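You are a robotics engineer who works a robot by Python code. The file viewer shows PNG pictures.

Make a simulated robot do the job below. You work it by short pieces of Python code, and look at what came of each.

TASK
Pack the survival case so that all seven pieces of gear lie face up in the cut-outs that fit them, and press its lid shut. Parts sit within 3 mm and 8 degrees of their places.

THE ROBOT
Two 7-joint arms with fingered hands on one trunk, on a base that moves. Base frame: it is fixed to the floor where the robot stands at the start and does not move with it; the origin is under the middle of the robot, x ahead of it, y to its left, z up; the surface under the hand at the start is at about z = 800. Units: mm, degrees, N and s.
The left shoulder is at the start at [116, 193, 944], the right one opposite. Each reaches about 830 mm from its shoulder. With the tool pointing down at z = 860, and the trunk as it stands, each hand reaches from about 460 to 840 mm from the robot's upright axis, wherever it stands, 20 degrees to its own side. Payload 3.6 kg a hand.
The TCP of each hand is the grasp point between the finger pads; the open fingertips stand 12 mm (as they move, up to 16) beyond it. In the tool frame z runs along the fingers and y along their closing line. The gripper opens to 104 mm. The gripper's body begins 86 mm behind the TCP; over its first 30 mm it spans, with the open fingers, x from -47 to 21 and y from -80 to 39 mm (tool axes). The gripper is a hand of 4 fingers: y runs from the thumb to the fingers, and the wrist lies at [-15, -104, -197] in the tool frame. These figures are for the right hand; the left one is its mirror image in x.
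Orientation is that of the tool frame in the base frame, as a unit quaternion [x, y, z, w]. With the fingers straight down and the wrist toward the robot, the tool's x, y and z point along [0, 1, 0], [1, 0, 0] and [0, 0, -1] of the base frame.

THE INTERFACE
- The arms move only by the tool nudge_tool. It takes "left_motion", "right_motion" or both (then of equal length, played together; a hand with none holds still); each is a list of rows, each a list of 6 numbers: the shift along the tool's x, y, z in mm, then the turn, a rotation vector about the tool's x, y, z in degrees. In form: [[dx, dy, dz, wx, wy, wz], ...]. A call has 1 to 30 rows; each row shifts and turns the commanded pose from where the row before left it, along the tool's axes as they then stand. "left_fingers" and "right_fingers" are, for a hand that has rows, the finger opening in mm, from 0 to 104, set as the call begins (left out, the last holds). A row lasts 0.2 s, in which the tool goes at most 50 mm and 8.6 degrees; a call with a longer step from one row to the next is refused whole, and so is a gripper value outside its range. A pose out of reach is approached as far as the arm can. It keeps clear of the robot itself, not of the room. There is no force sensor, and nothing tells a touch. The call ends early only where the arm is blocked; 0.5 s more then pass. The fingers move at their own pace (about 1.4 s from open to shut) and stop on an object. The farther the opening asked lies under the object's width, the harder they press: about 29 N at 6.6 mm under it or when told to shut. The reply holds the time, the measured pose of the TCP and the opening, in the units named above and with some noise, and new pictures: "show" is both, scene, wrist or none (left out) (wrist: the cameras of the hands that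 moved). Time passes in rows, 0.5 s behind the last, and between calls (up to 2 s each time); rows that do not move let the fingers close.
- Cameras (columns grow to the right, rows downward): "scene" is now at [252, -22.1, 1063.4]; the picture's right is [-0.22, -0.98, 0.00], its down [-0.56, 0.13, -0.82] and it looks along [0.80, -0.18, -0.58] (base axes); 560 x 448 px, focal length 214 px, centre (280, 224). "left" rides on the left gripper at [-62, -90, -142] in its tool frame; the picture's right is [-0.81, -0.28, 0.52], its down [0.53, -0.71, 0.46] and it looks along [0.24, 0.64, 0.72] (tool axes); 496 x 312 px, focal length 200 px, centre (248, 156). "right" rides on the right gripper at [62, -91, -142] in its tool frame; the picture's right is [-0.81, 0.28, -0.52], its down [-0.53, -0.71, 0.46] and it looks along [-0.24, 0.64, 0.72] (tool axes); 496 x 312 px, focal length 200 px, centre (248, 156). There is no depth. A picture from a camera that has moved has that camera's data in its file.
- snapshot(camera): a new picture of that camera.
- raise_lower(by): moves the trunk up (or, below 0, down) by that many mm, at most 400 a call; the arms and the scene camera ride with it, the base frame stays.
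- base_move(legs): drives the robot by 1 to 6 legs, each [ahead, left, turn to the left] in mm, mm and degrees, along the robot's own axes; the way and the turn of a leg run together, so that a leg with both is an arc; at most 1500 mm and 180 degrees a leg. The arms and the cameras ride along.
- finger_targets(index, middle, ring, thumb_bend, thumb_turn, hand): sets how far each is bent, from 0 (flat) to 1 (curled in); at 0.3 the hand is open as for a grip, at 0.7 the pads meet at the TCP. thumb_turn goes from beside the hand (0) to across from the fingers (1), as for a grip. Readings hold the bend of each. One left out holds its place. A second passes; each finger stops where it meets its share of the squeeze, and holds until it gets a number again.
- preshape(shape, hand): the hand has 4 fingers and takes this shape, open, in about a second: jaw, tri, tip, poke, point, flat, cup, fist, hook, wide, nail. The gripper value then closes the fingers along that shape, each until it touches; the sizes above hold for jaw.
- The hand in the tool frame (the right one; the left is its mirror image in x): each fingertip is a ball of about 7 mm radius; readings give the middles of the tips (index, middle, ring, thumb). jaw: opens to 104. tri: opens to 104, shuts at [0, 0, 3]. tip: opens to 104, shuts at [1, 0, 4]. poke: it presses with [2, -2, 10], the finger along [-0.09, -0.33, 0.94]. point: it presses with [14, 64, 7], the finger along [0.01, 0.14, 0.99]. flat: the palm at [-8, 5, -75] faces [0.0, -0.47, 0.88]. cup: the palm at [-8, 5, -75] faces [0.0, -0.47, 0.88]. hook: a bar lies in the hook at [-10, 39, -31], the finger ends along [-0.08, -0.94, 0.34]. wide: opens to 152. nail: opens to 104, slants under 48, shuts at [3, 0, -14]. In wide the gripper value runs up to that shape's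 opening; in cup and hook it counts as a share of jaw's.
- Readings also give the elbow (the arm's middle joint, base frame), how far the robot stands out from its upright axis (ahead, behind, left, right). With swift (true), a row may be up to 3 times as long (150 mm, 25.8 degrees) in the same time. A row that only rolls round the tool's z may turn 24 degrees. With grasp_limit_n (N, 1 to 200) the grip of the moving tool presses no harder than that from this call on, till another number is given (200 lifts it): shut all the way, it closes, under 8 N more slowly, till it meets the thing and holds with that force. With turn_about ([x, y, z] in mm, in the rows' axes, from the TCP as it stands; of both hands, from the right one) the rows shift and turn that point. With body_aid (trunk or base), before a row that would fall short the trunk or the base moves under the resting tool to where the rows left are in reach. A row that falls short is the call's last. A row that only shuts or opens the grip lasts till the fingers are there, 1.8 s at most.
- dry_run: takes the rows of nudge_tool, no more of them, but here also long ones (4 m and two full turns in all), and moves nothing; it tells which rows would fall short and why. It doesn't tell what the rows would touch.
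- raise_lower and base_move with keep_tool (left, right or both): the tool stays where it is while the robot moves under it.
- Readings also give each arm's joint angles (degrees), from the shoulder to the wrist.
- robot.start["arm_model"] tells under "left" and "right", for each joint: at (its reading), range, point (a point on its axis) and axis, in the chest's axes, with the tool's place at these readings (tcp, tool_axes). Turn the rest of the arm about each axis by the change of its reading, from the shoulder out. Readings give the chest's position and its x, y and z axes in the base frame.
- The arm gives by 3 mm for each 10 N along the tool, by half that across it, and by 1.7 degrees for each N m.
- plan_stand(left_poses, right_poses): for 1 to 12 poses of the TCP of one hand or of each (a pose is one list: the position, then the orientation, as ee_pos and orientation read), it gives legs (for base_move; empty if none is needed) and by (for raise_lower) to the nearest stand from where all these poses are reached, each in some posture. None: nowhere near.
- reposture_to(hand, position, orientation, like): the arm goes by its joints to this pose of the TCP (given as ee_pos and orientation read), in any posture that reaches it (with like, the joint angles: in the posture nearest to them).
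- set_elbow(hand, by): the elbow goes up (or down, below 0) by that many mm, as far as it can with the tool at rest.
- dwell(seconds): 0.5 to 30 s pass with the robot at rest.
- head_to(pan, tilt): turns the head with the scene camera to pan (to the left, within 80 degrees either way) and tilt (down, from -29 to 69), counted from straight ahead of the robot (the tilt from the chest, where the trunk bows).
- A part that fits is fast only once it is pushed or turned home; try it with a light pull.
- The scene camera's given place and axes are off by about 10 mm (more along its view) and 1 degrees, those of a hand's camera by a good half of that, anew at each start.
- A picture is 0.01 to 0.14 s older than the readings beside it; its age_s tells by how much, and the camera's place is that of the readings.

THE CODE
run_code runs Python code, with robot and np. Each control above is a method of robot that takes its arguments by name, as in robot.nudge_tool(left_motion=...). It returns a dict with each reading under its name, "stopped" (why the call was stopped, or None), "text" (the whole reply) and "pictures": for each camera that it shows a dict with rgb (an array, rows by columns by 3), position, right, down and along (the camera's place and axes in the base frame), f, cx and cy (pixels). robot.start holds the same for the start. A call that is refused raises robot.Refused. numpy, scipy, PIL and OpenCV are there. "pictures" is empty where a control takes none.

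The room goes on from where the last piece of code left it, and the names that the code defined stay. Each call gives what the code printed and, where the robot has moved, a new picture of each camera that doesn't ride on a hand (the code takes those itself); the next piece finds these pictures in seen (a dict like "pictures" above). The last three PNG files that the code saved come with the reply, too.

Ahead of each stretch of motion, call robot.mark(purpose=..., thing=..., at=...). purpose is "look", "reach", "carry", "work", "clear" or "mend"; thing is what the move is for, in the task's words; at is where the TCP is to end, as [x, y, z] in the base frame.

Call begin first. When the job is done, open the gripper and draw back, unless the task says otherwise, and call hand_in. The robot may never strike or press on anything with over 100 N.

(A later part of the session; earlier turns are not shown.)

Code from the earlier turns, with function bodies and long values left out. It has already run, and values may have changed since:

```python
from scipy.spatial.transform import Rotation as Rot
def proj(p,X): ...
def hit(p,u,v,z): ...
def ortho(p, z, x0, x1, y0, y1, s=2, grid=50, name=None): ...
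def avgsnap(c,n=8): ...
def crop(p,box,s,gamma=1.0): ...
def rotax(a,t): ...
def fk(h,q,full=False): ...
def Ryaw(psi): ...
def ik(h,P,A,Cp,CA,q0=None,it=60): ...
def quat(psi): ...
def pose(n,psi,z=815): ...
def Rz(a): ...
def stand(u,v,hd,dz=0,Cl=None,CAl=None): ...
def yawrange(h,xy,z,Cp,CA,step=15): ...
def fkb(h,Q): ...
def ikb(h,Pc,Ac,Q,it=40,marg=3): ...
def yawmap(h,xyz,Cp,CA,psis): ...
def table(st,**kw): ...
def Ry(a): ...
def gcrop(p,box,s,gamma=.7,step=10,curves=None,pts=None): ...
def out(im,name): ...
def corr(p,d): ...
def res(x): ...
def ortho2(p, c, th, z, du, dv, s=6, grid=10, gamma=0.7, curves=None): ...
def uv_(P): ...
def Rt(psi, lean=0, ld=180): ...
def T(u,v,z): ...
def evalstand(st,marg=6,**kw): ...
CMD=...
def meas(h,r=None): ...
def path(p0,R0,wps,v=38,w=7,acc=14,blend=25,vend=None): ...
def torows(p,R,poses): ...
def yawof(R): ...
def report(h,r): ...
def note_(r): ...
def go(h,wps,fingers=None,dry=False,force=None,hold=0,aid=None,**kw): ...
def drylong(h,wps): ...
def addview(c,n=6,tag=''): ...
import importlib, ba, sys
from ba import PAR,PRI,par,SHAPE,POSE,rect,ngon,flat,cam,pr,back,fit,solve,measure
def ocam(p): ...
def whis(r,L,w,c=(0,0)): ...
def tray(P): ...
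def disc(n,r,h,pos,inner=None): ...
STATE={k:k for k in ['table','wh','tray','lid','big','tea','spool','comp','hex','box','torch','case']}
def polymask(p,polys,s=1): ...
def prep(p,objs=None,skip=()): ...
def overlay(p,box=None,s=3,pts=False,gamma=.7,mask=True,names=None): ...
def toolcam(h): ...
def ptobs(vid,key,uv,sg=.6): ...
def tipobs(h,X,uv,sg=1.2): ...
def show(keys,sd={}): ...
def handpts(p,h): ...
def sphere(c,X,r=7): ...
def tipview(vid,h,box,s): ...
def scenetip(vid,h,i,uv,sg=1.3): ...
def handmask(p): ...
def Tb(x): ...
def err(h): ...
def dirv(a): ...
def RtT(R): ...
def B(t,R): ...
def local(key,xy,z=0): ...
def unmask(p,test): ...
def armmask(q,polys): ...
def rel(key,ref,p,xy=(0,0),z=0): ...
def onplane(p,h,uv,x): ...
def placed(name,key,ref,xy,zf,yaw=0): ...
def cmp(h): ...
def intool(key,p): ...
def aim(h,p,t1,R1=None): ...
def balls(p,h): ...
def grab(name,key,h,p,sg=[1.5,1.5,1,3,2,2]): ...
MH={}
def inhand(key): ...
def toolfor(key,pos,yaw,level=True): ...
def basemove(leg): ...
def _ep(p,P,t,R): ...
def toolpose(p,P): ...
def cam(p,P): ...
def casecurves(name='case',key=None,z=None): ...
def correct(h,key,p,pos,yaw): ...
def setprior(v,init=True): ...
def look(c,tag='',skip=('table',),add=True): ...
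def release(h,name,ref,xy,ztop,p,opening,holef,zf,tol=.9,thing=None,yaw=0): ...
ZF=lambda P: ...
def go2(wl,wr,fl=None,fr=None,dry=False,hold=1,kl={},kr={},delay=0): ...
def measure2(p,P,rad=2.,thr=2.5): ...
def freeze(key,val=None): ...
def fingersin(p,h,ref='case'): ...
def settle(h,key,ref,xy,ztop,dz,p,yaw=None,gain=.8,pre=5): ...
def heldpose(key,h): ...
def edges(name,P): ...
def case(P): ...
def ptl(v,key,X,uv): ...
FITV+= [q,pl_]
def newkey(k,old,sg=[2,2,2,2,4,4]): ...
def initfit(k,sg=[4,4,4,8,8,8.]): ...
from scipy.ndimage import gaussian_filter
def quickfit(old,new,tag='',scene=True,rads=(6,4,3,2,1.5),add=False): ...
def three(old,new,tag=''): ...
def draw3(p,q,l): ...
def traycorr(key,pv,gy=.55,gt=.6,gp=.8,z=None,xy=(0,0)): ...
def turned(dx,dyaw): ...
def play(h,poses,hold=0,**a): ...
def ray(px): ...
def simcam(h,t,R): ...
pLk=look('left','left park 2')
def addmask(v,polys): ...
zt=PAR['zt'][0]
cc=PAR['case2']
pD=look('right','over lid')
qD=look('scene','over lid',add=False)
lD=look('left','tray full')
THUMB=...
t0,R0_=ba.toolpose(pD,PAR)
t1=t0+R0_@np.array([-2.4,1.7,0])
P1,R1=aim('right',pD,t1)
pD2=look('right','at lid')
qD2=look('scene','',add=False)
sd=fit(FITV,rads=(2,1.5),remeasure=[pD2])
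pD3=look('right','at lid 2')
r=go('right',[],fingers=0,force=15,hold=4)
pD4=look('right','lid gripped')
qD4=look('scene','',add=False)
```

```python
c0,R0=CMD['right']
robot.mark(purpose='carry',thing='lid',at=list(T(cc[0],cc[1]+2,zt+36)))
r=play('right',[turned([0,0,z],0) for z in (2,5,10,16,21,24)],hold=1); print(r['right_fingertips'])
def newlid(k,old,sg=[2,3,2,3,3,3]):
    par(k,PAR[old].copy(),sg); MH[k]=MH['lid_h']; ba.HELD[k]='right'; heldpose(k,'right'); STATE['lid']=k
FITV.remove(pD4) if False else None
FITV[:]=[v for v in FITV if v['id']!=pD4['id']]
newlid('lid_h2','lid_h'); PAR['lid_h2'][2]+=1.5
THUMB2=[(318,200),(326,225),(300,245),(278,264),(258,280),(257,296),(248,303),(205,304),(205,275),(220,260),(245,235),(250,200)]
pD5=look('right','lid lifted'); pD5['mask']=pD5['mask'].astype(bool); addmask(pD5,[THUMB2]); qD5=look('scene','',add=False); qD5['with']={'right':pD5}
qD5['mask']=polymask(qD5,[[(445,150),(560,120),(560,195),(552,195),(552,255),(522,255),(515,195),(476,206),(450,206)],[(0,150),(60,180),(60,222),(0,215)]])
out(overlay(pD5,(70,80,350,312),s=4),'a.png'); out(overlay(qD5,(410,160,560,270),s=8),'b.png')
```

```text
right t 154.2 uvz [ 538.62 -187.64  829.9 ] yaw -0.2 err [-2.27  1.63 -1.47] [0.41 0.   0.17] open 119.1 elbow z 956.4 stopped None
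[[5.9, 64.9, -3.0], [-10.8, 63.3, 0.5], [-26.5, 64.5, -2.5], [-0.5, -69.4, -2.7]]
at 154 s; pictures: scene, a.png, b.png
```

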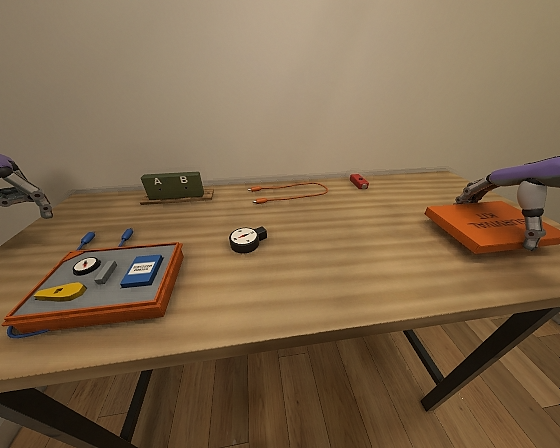

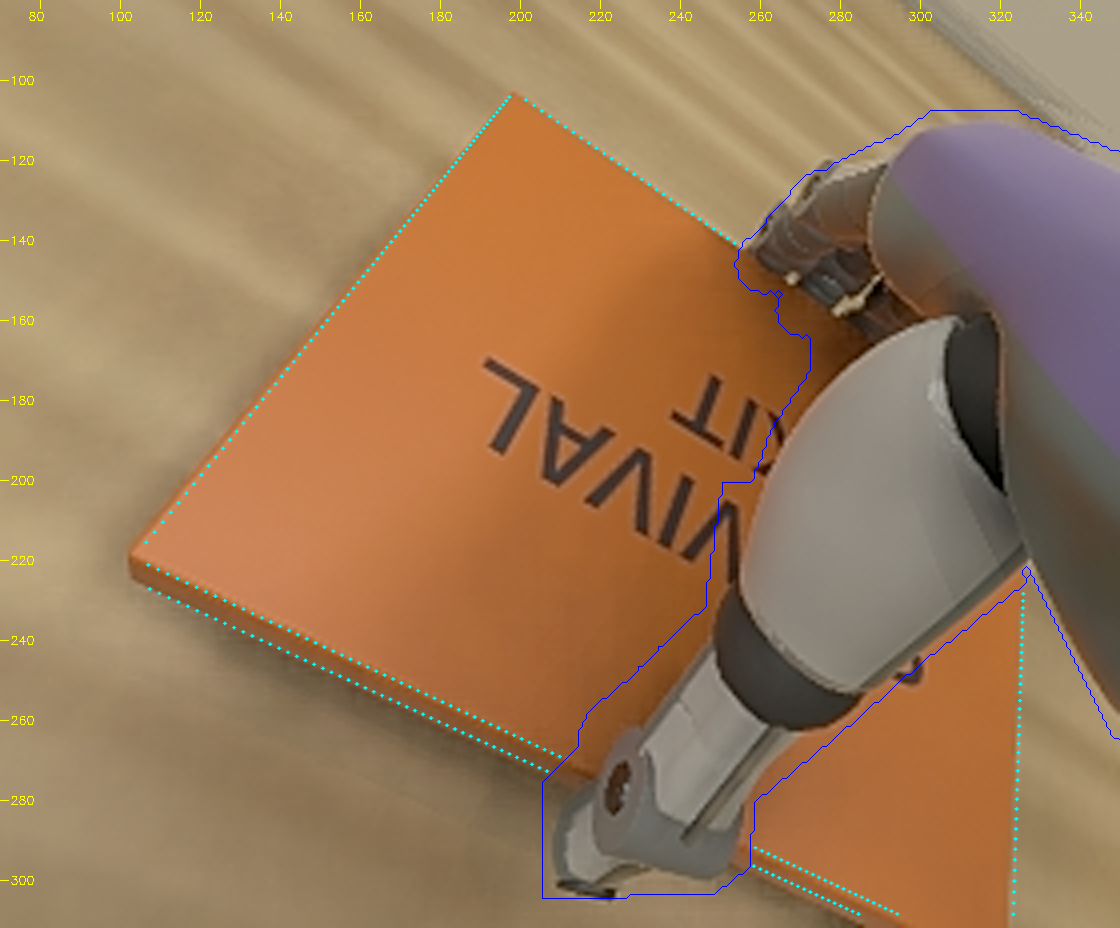

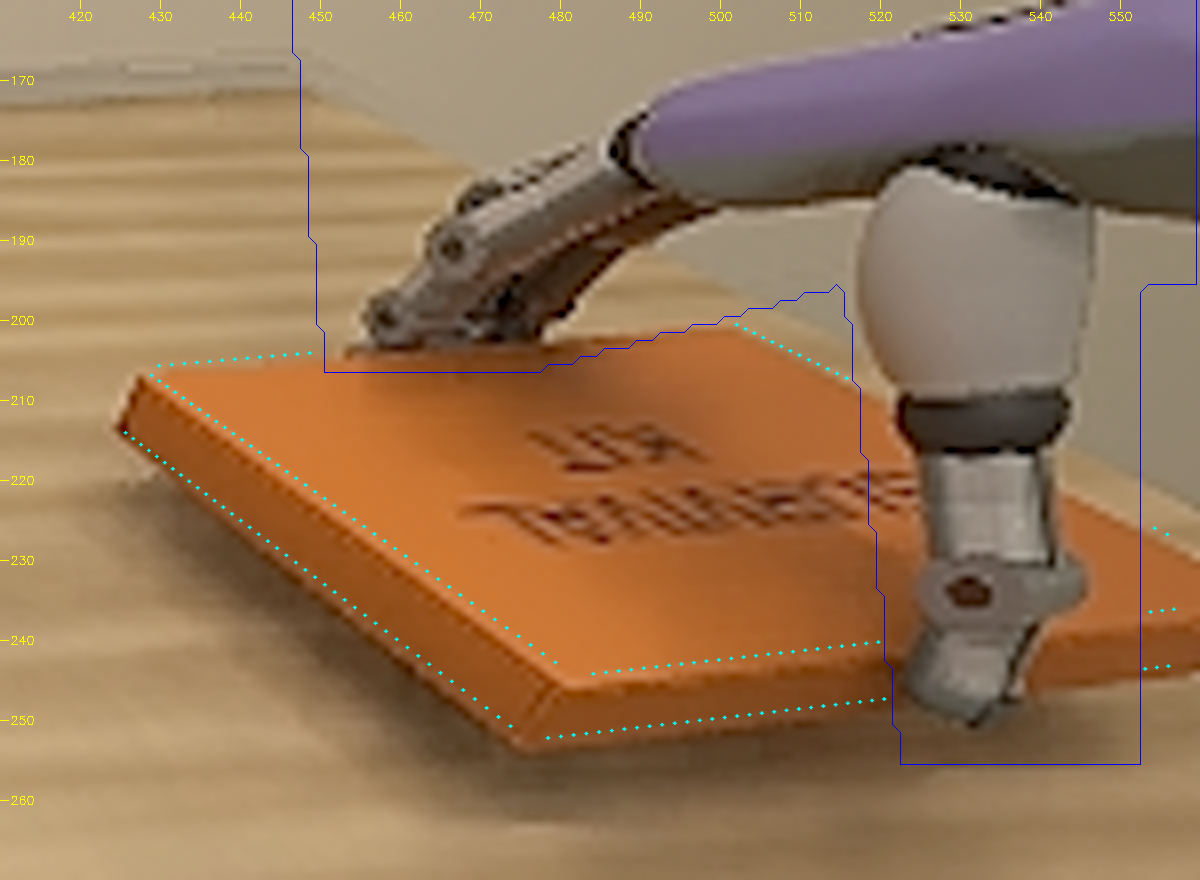

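```python
FITV.append(qD5)
sd=fit(FITV,rads=(3,2,1.5),remeasure=[pD5,qD5]); show(['lid_h2','d_lid','v%d'%pD5['id']],sd)
o,Ro=POSE['lid_h2'](PAR,pD5); print(o-[0,0,zt],np.degrees(Ro[:2,2]),np.degrees(np.arctan2(Ro[1,0],Ro[0,0])))
print('fit-cmd',ba.toolpose(pD5,PAR)[0]-uv_(CMD['right'][0]))
H=PAR['d_case'][3]
t1,R1=toolfor('lid_h2',local('case2',(0,0),H+10),PAR['case2'][2],level=True)
P1,RR1=aim('right',pD5,t1,R1); print(uv_(P1),yawof(RR1))
c0,R0=CMD['right']
wps=[(c0+Tb(np.array([-2,25,38.])),R0),(T(530,0,880),Rt(0)),(P1+Tb(np.array([3,-70,28.])),RR1),(P1+[0,0,19],RR1),(P1,RR1)]
kw=dict(v=38,acc=8,vend=4.5,blend=22)
ps=go('right',wps,dry=True,**kw)
print(np.array([uv_(a) for a,_ in ps]))
out(overlay(pD5,(70,80,350,312),s=4),'a.png')
```

```text
lid_h2    [-2.04 -1.15  9.07 -0.4  -0.07 -0.2 ] +- [0.12 0.12 0.19 0.05 0.1  0.11]
d_lid     [61.3  86.4  17.24] +- [0.04 0.06 0.04]
v133      [-0.36  0.11 -1.29 -0.23 -0.06 -0.09] +- [0.38 0.36 0.34 0.1  0.08 0.08]
[ 538.51 -190.7    20.82] [-0.22  0.16] -0.6286145438815368
fit-cmd [-1.19  0.61 -2.62]
[514.17 462.01 853.93] -0.5928308754288913
25 every row is in reach
right fingertips at the last pose, as now bent (base frame): [[709.0, 230.0, 857.0], [701.0, 215.0, 854.0], [695.0, 200.0, 857.0], [582.0, 274.0, 858.0]]
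[[ 540.65 -186.32  835.86]
 [ 540.08 -179.15  846.76]
 [ 539.15 -167.27  863.26]
 [ 537.68 -142.06  870.81]
 [ 535.72 -105.73  873.16]
 [ 533.73  -69.02  875.54]
 [ 531.75  -32.31  877.91]
 [ 529.89    4.41  879.92]
 [ 528.65   41.19  880.2 ]
 [ 527.45   77.97  880.38]
 [ 526.24  114.75  880.56]
 [ 525.04  151.53  880.75]
 [ 523.84  188.31  880.93]
 [ 522.63  225.09  881.11]
 [ 521.43  261.88  881.29]
 [ 520.23  298.66  881.47]
 [ 519.02  335.44  881.65]
 [ 517.92  368.98  881.81]
 [ 516.9   398.08  881.  ]
 [ 515.86  422.63  877.99]
 [ 514.99  442.86  875.39]
 [ 514.39  456.8   871.58]
 [ 514.2   461.37  863.84]
 [ 514.17  461.97  856.95]
 [ 514.17  462.01  853.93]]
at 154 s; pictures: scene, a.png
```

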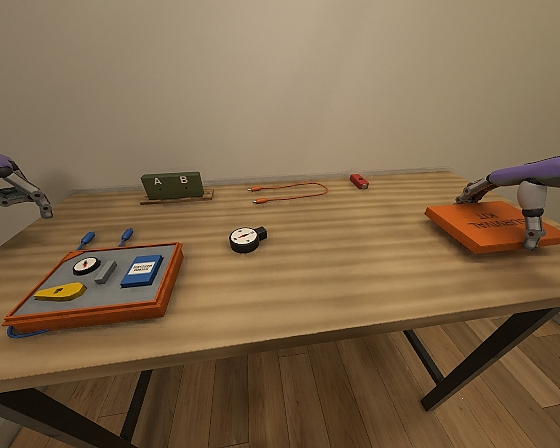

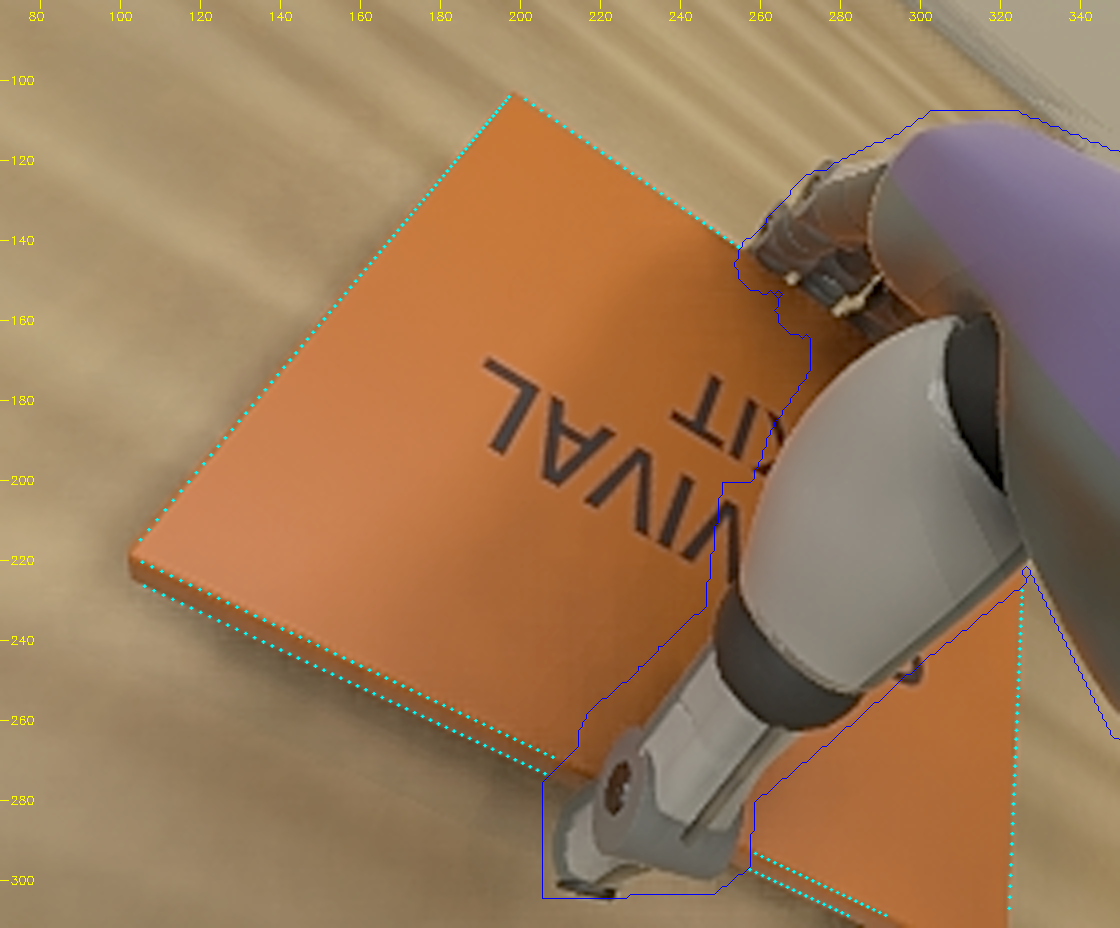

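```python
r=go('right',wps,hold=2,**kw); print(r['right_fingertips'])
def lidviews(old,new,tag=''):
    newlid(new,old)
    p=look('right',tag,add=False); p['mask']=p['mask'].astype(bool); addmask(p,[THUMB2])
    q=look('scene','',add=False); q['with']={'right':p}
    l=look('left','',add=False); l['with']={'right':p}; l['mask']=l['mask'].astype(bool)
    return p,q,l
def drawl(p,q,l):
    out(overlay(p,(70,80,350,312),s=4),'a.png'); out(overlay(q,(0,200,220,350),s=6),'b.png'); out(overlay(l,(290,0,496,160),s=6),'c.png')
pE,qE,lE=lidviews('lid_h2','lid_h3','lid over case'); drawl(pE,qE,lE)
```

```text
right t 159.7 uvz [514.63 464.48 854.6 ] yaw -0.8 err [0.46 2.46 0.67] [ 0.47  0.05 -0.17] open 117.8 elbow z 1039.8 stopped None
[[6.6, 65.4, -1.5], [-10.8, 63.3, 0.5], [-27.0, 62.6, -2.3], [0.9, -69.8, -2.4]]
at 160 s; pictures: scene, a.png, b.png, c.png
```

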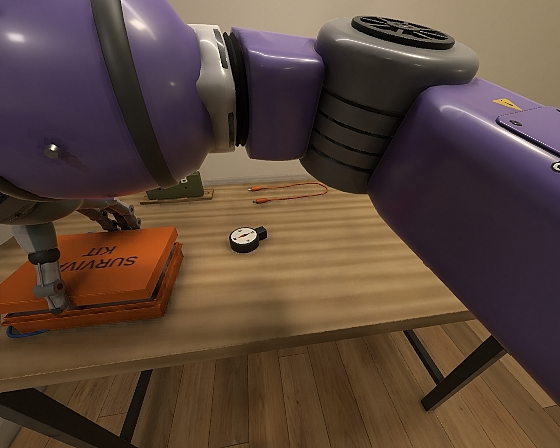

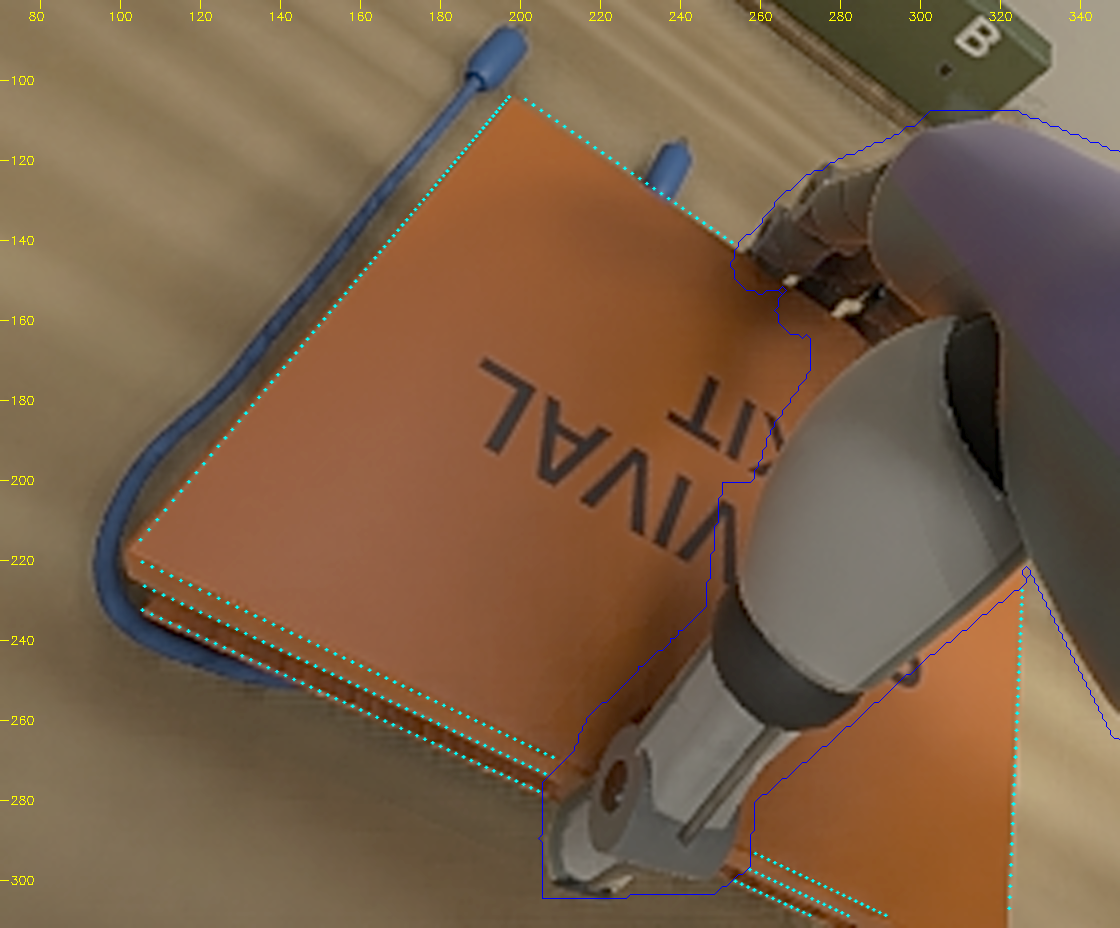

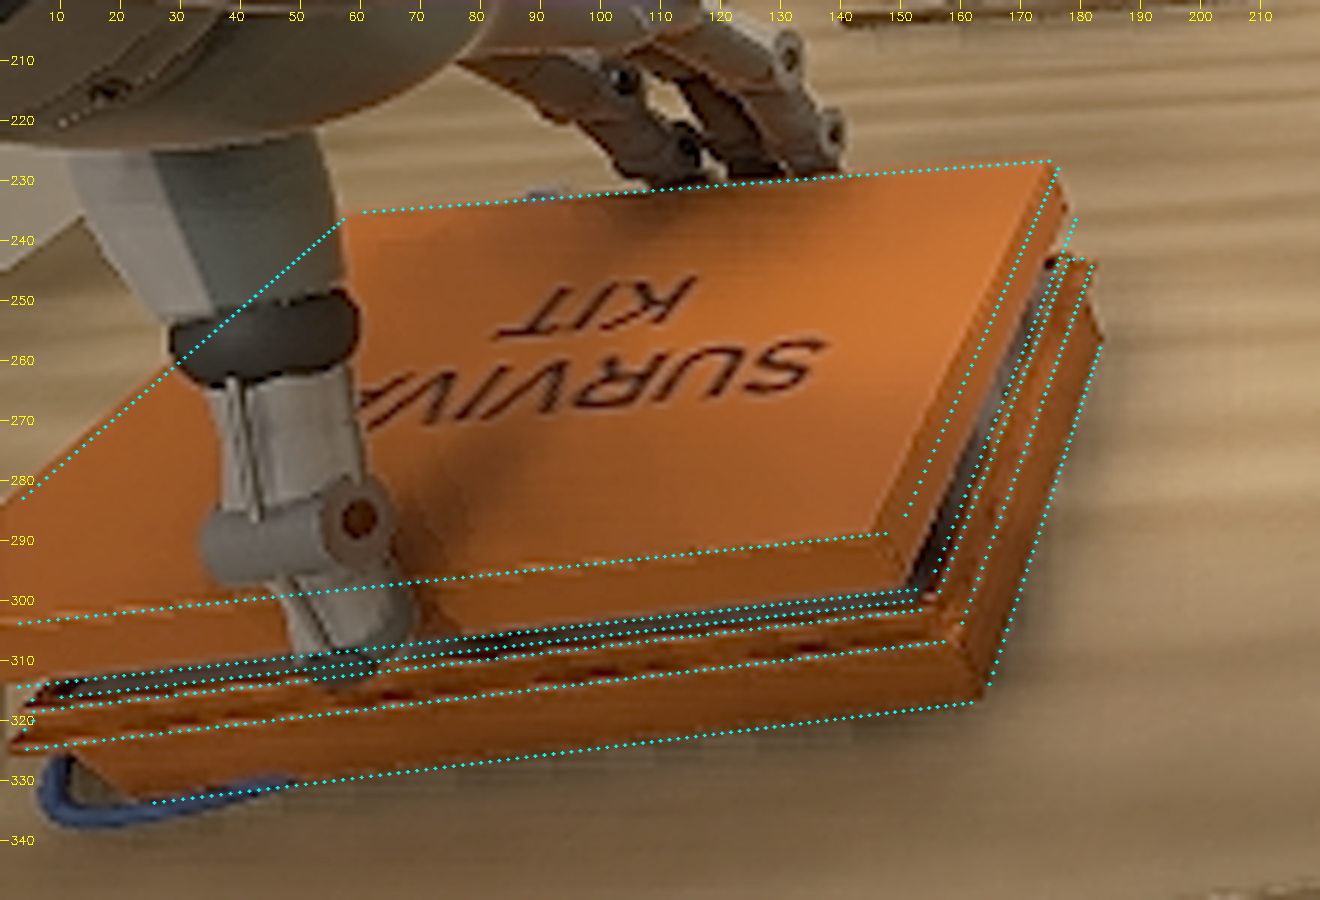

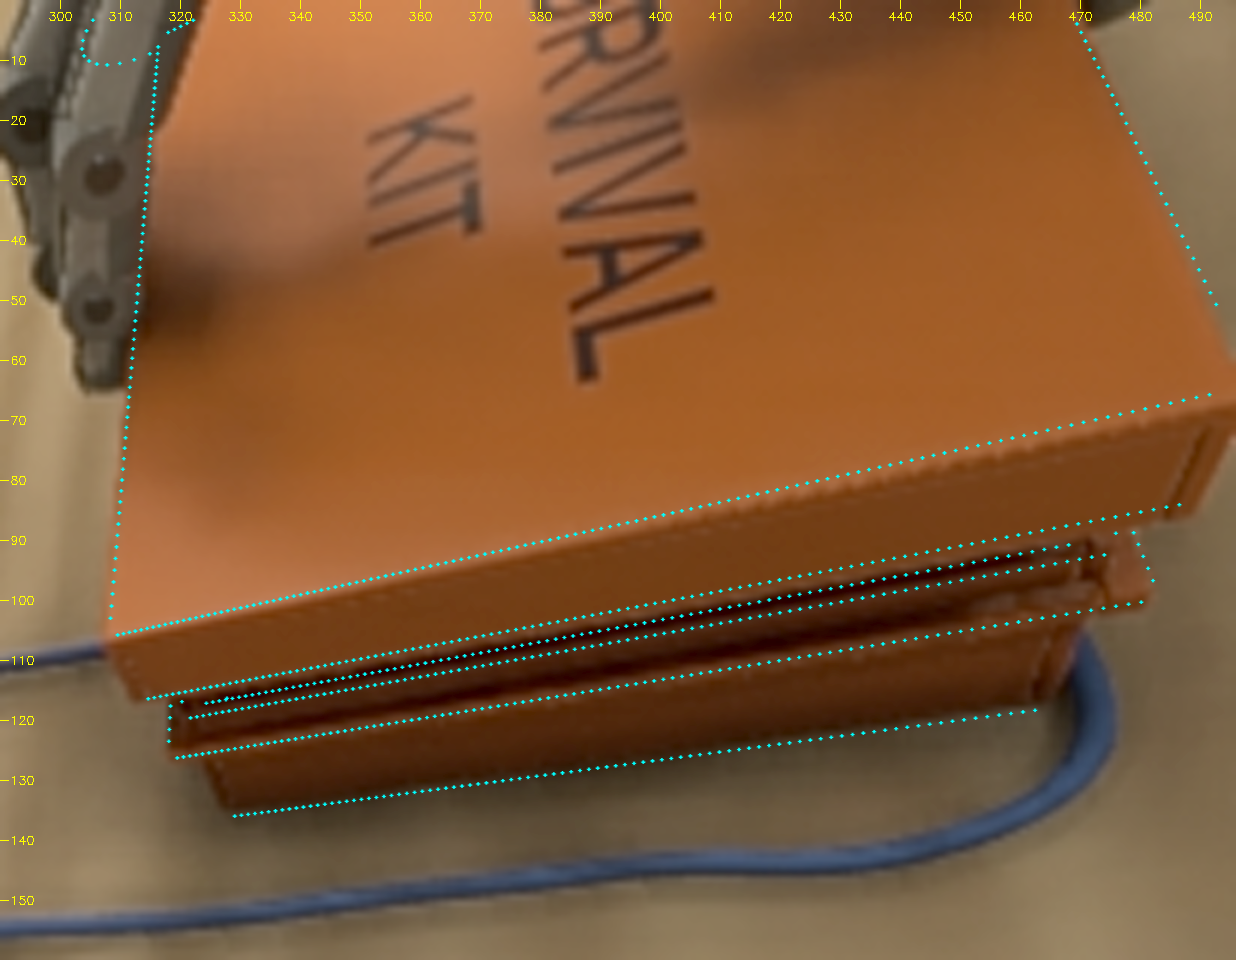

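```python
def lidmasks(q,l,dq=0,dl=0):
    q['mask']=polymask(q,[[(0,0),(560,0),(560,448),(380,210),(200,200),(150,205),(146,232+dq),(100,236+dq),(62,232+dq),(63,270+dq),(69,282+dq),(72,305+dq),(64,317+dq),(48,317+dq),(44,300+dq),(31,296+dq),(26,255+dq),(0,240)]]).astype(bool)
    addmask(l,[[(285,0),(327+dl*.5,0),(320+dl*.5,30+dl),(315+dl*.5,68+dl),(298,68+dl),(285,45)],[(464,0),(485,0),(482,8+dl),(468,8+dl)]])
lidmasks(qE,lE); k='lid_h3'
FITV.extend([pE,qE,lE])
sd=fit(FITV,rads=(3.5,2.5,1.5),remeasure=[pE,qE,lE]); show([k,'d_lid','case2','d_fl','d_case','v%d'%pE['id'],'v%d'%lE['id'],'v%d'%qE['id']],sd); rel(k,'case2',pE,(0,0),PAR['d_case'][3])
print('fit-cmd',ba.toolpose(pE,PAR)[0]-uv_(CMD['right'][0]))
drawl(pE,qE,lE)
```

```text
lid_h3    [-1.89 -1.69  9.55 -1.03 -0.74 -0.05] +- [0.11 0.11 0.18 0.05 0.1  0.1 ]
d_lid     [61.27 86.32 17.32] +- [0.04 0.05 0.04]
case2     [511.75 460.54  -0.86] +- [0.12 0.1  0.02]
d_fl      [ 6.39 27.28] +- [0.01 0.03]
d_case    [55.16 80.17  2.62 33.35 11.7   6.95] +- [0.02 0.03 0.01 0.03 0.04 0.06]
v135      [ 0.18  1.66  1.25 -0.27 -0.05  0.07] +- [0.15 0.17 0.19 0.1  0.09 0.06]
v137      [-0.41  0.87 -1.96 -0.33 -0.04  0.09] +- [0.25 0.26 0.33 0.1  0.1  0.08]
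v136      [-0.18 -0.54 -0.22 -0.02 -0.02  0.09] +- [0.32 0.34 0.38 0.06 0.06 0.05]
offset in case2 frame [-0.46  2.33 11.61] yaw -0.80 tilt [0.11 0.53]
fit-cmd [-1.08  2.68 -0.46]
at 160 s; pictures: a.png, b.png, c.png
```

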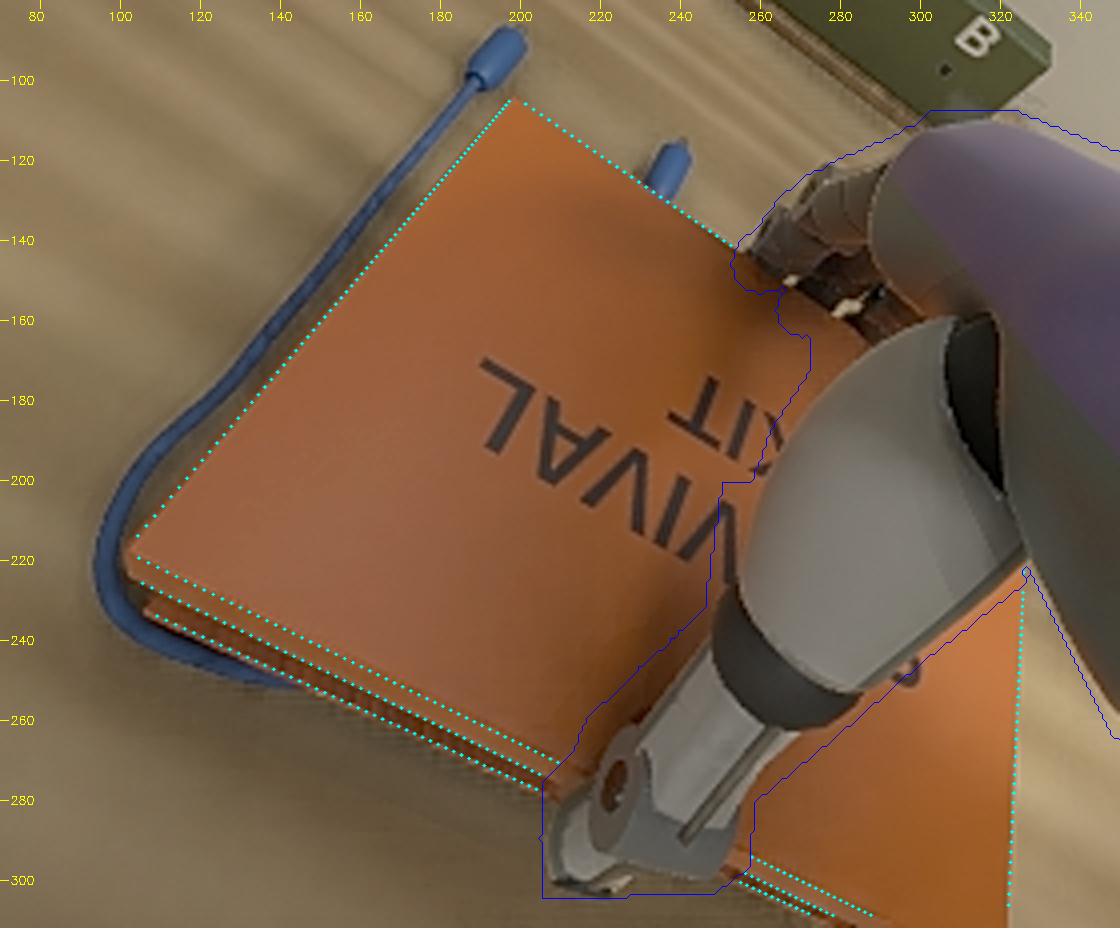

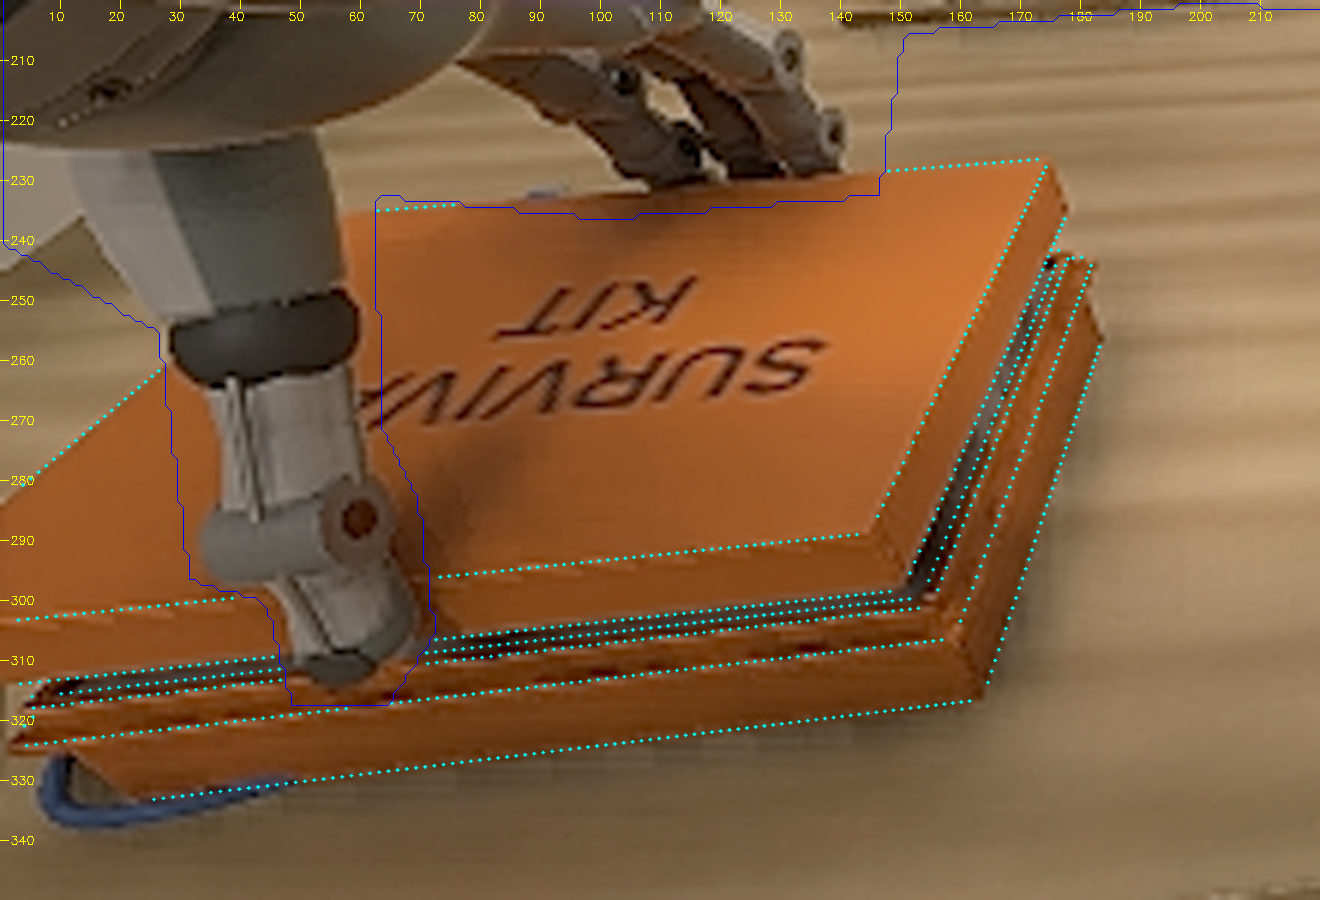

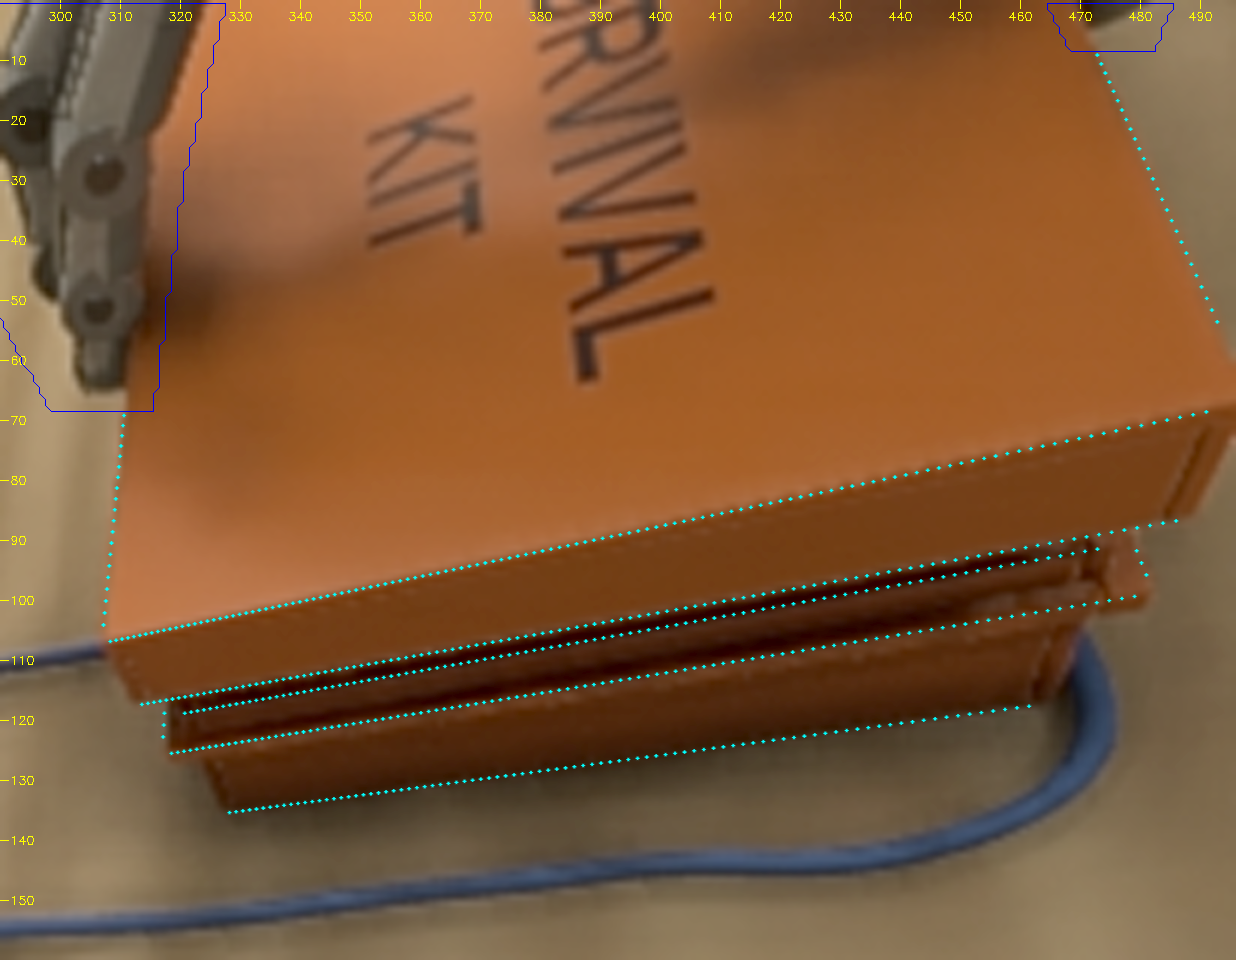

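```python
def lk(a,b,box):
    x0,y0,x1,y1=box
    def g(v):
        im=np.log(v['f32'].mean(2)+8).astype(np.float32); return (gaussian_filter(im,.7)-gaussian_filter(im,3))
    A=g(a); Bm=g(b); gy,gx=np.gradient(A); d=np.zeros(2)
    from scipy.ndimage import shift as shf
    for _ in range(6):
        Bs=shf(Bm,[-d[1],-d[0]],order=3); sl=np.s_[y0:y1,x0:x1]
        J=np.stack([gx[sl].ravel(),gy[sl].ravel()],1); e=(A-Bs)[sl].ravel(); Hs=J.T@J
        d+=np.linalg.solve(Hs+1e-4*np.eye(2),J.T@e)
    return d.round(2),np.sqrt(np.linalg.eigvalsh(Hs)).round(2)
for box in [(462,108,482,140),(322,128,336,140),(285,104,304,116),(400,138,440,150),(300,148,340,160),(270,145,300,165),(200,100,280,200)]:
    print(box,lk(lD,lE,box),lk(pLk,lD,box)[0])
X=np.array([local('case2',(a,b),z) for a,b,z in [(-61.5,86.6,27.3),(61.5,86.6,27.3),(58,83,0),(-58,83,0)]])
for v in (pLk,lD,lE): print(pr(cam(v,PAR),X).round(2).tolist())
out(np.vstack([overlay(lD,(300,80,496,145),s=7),overlay(lE,(300,80,496,145),s=7)]),'a.png')
```

```text
(462, 108, 482, 140) (array([-0.02,  0.2 ]), array([0.96, 1.91], dtype=float32)) [-0.5  -0.97]
(322, 128, 336, 140) (array([0.09, 0.14]), array([0.61, 0.97], dtype=float32)) [-0.43 -0.34]
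(285, 104, 304, 116) (array([ 0.13, -0.15]), array([0.39, 1.37], dtype=float32)) [-0.14 -0.35]
(400, 138, 440, 150) (array([-0.12, -0.16]), array([0.24, 2.32], dtype=float32)) [-2.15 -0.44]
(300, 148, 340, 160) (array([-0.55, -0.24]), array([0.36, 2.05], dtype=float32)) [-2.87 -0.1 ]
(270, 145, 300, 165) (array([ 0.03, -0.06]), array([0.57, 1.56], dtype=float32)) [-0.3  -0.17]
(200, 100, 280, 200) (array([-0.01, -0.04]), array([3.08, 4.82], dtype=float32)) [-0.11 -0.1 ]
[[483.63, 99.81], [317.92, 126.3], [327.19, 136.28], [466.2, 118.25]]
[[482.87, 98.94], [317.48, 125.92], [326.77, 135.85], [465.49, 117.39]]
[[482.23, 98.92], [317.07, 125.82], [326.39, 135.82], [464.97, 117.44]]
at 160 s; pictures: a.png
```

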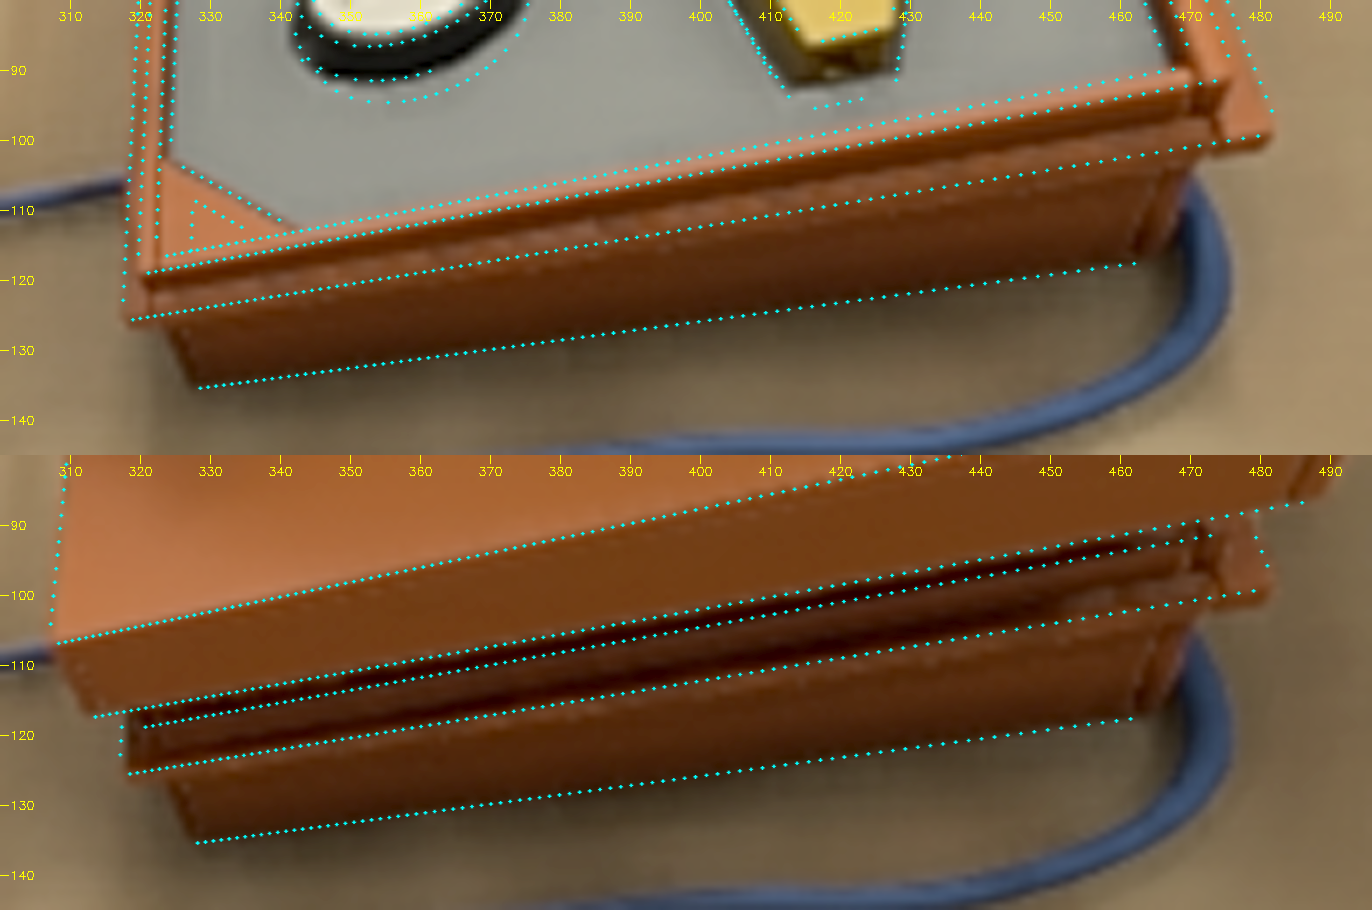

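```python
def tie(l,ref):
    n=dict(ref)
    for kk in ('g','S'): n.pop(kk,None)
    for kk in ('rgb','f32','objs','mask','with','skip'): 
        if kk in l: n[kk]=l[kk]
    n['tag']='tied'; return n
FITV[:]=[v for v in FITV if v is not lE]
lE2=tie(lE,lD); FITV.append(lE2)
sd=fit(FITV,rads=(2,1.5),remeasure=[pE,qE,lE2]); show([k,'d_lid','case2'],sd); rel(k,'case2',pE,(0,0),PAR['d_case'][3])
out(overlay(lE2,(295,40,496,145),s=7),'a.png')
```

```text
lid_h3    [-1.9  -1.67  9.59 -1.06 -0.8  -0.11] +- [0.11 0.11 0.18 0.05 0.09 0.1 ]
d_lid     [61.26 86.29 17.33] +- [0.04 0.05 0.04]
case2     [511.71 460.55  -0.86] +- [0.12 0.1  0.02]
offset in case2 frame [-0.35  2.15 11.54] yaw -0.87 tilt [0.1  0.54]
at 160 s; pictures: a.png
```

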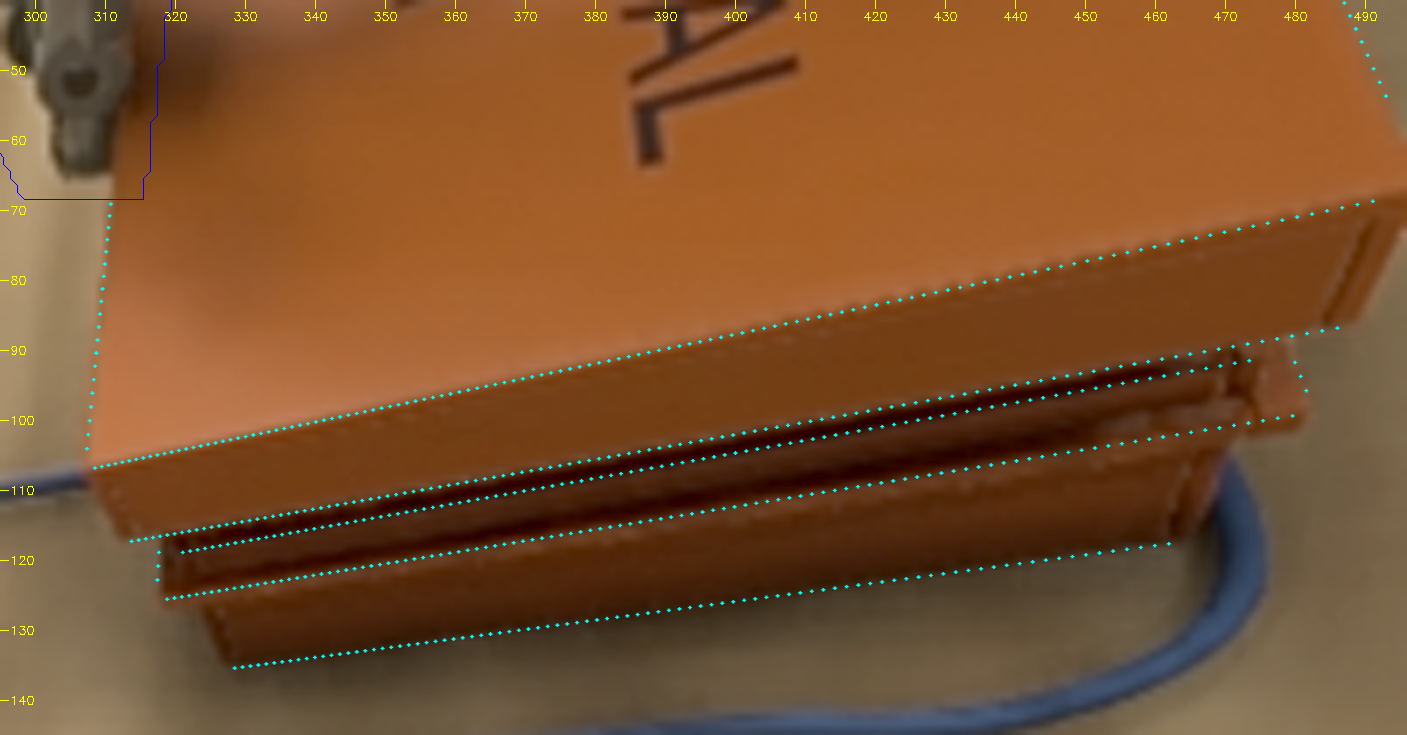

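```python
H=PAR['d_case'][3]
def lidcorr(key,pv,gy=.9,gt=.9,gp=1.,z=None,xy=(0,0)):
    t0,R0=ba.toolpose(pv,PAR); o,Ro=POSE[key](PAR,pv)
    Rg=Rz(PAR['case2'][2]); e=np.degrees(Rot.from_matrix(Rg@Ro.T).as_rotvec())*[gt,gt,gy]
    dR=Rot.from_rotvec(np.radians(e)).as_matrix(); tg=local('case2',xy,H+z); o1=o+(tg-o)*[gp,gp,1]
    P1,R1=aim('right',pv,o1+dR@(t0-o),dR@R0)
    print('turn',e,'shift',uv_(P1)-uv_(CMD['right'][0])); return P1,R1
P1,RR1=lidcorr('lid_h3',pE,z=1.5)
r=go('right',[(P1+[0,0,4],RR1),(P1,RR1)],v=3.5,w=.6,acc=2,vend=1.2,blend=2,hold=1); print(r['right_fingertips'])
def lidmeasure(old,new,dq,dl,rads=(3,2,1.5)):
    p,q,l=lidviews(old,new); lidmasks(q,l,dq,dl)
    print('left cam shift',lk(lD,l,(200,100,280,200))[0],lk(lD,l,(462,108,482,140))[0],'case corner',lk(lD,l,(322,128,336,140))[0])
    l2=tie(l,lD)
    fit([p,q,l2],free=[new,'v%d'%p['id'],'v%d'%q['id']],rads=rads); show([new]); rel(new,'case2',p,(0,0),H)
    print('fit-cmd',ba.toolpose(p,PAR)[0]-uv_(CMD['right'][0]))
    drawl(p,q,l2); return p,q,l2
pF,qF,lF=lidmeasure('lid_h3','lid_h4',5,7)
```

```text
turn [ 0.49 -0.1   0.78] shift [  0.28  -2.22 -10.02]
right t 161.3 uvz [514.82 462.3  845.8 ] yaw 0.2 err [0.37 2.5  1.9 ] [0.05 0.31 0.03] open 117.3 elbow z 1033.0 stopped None
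[[6.6, 65.4, -1.5], [-10.8, 63.3, 0.5], [-27.0, 62.6, -2.3], [-0.1, -69.0, -2.8]]
left cam shift [-0.   -0.02] [0.03 0.11] case corner [-0.08 -0.23]
lid_h4    [-2.13 -1.56  9.84 -0.94 -1.1  -0.02] +- None
offset in case2 frame [ 0.51 -0.7   1.38] yaw 0.20 tilt [0.12 0.62]
fit-cmd [-0.63  2.1  -0.38]
at 161 s; pictures: scene, a.png, b.png, c.png
```

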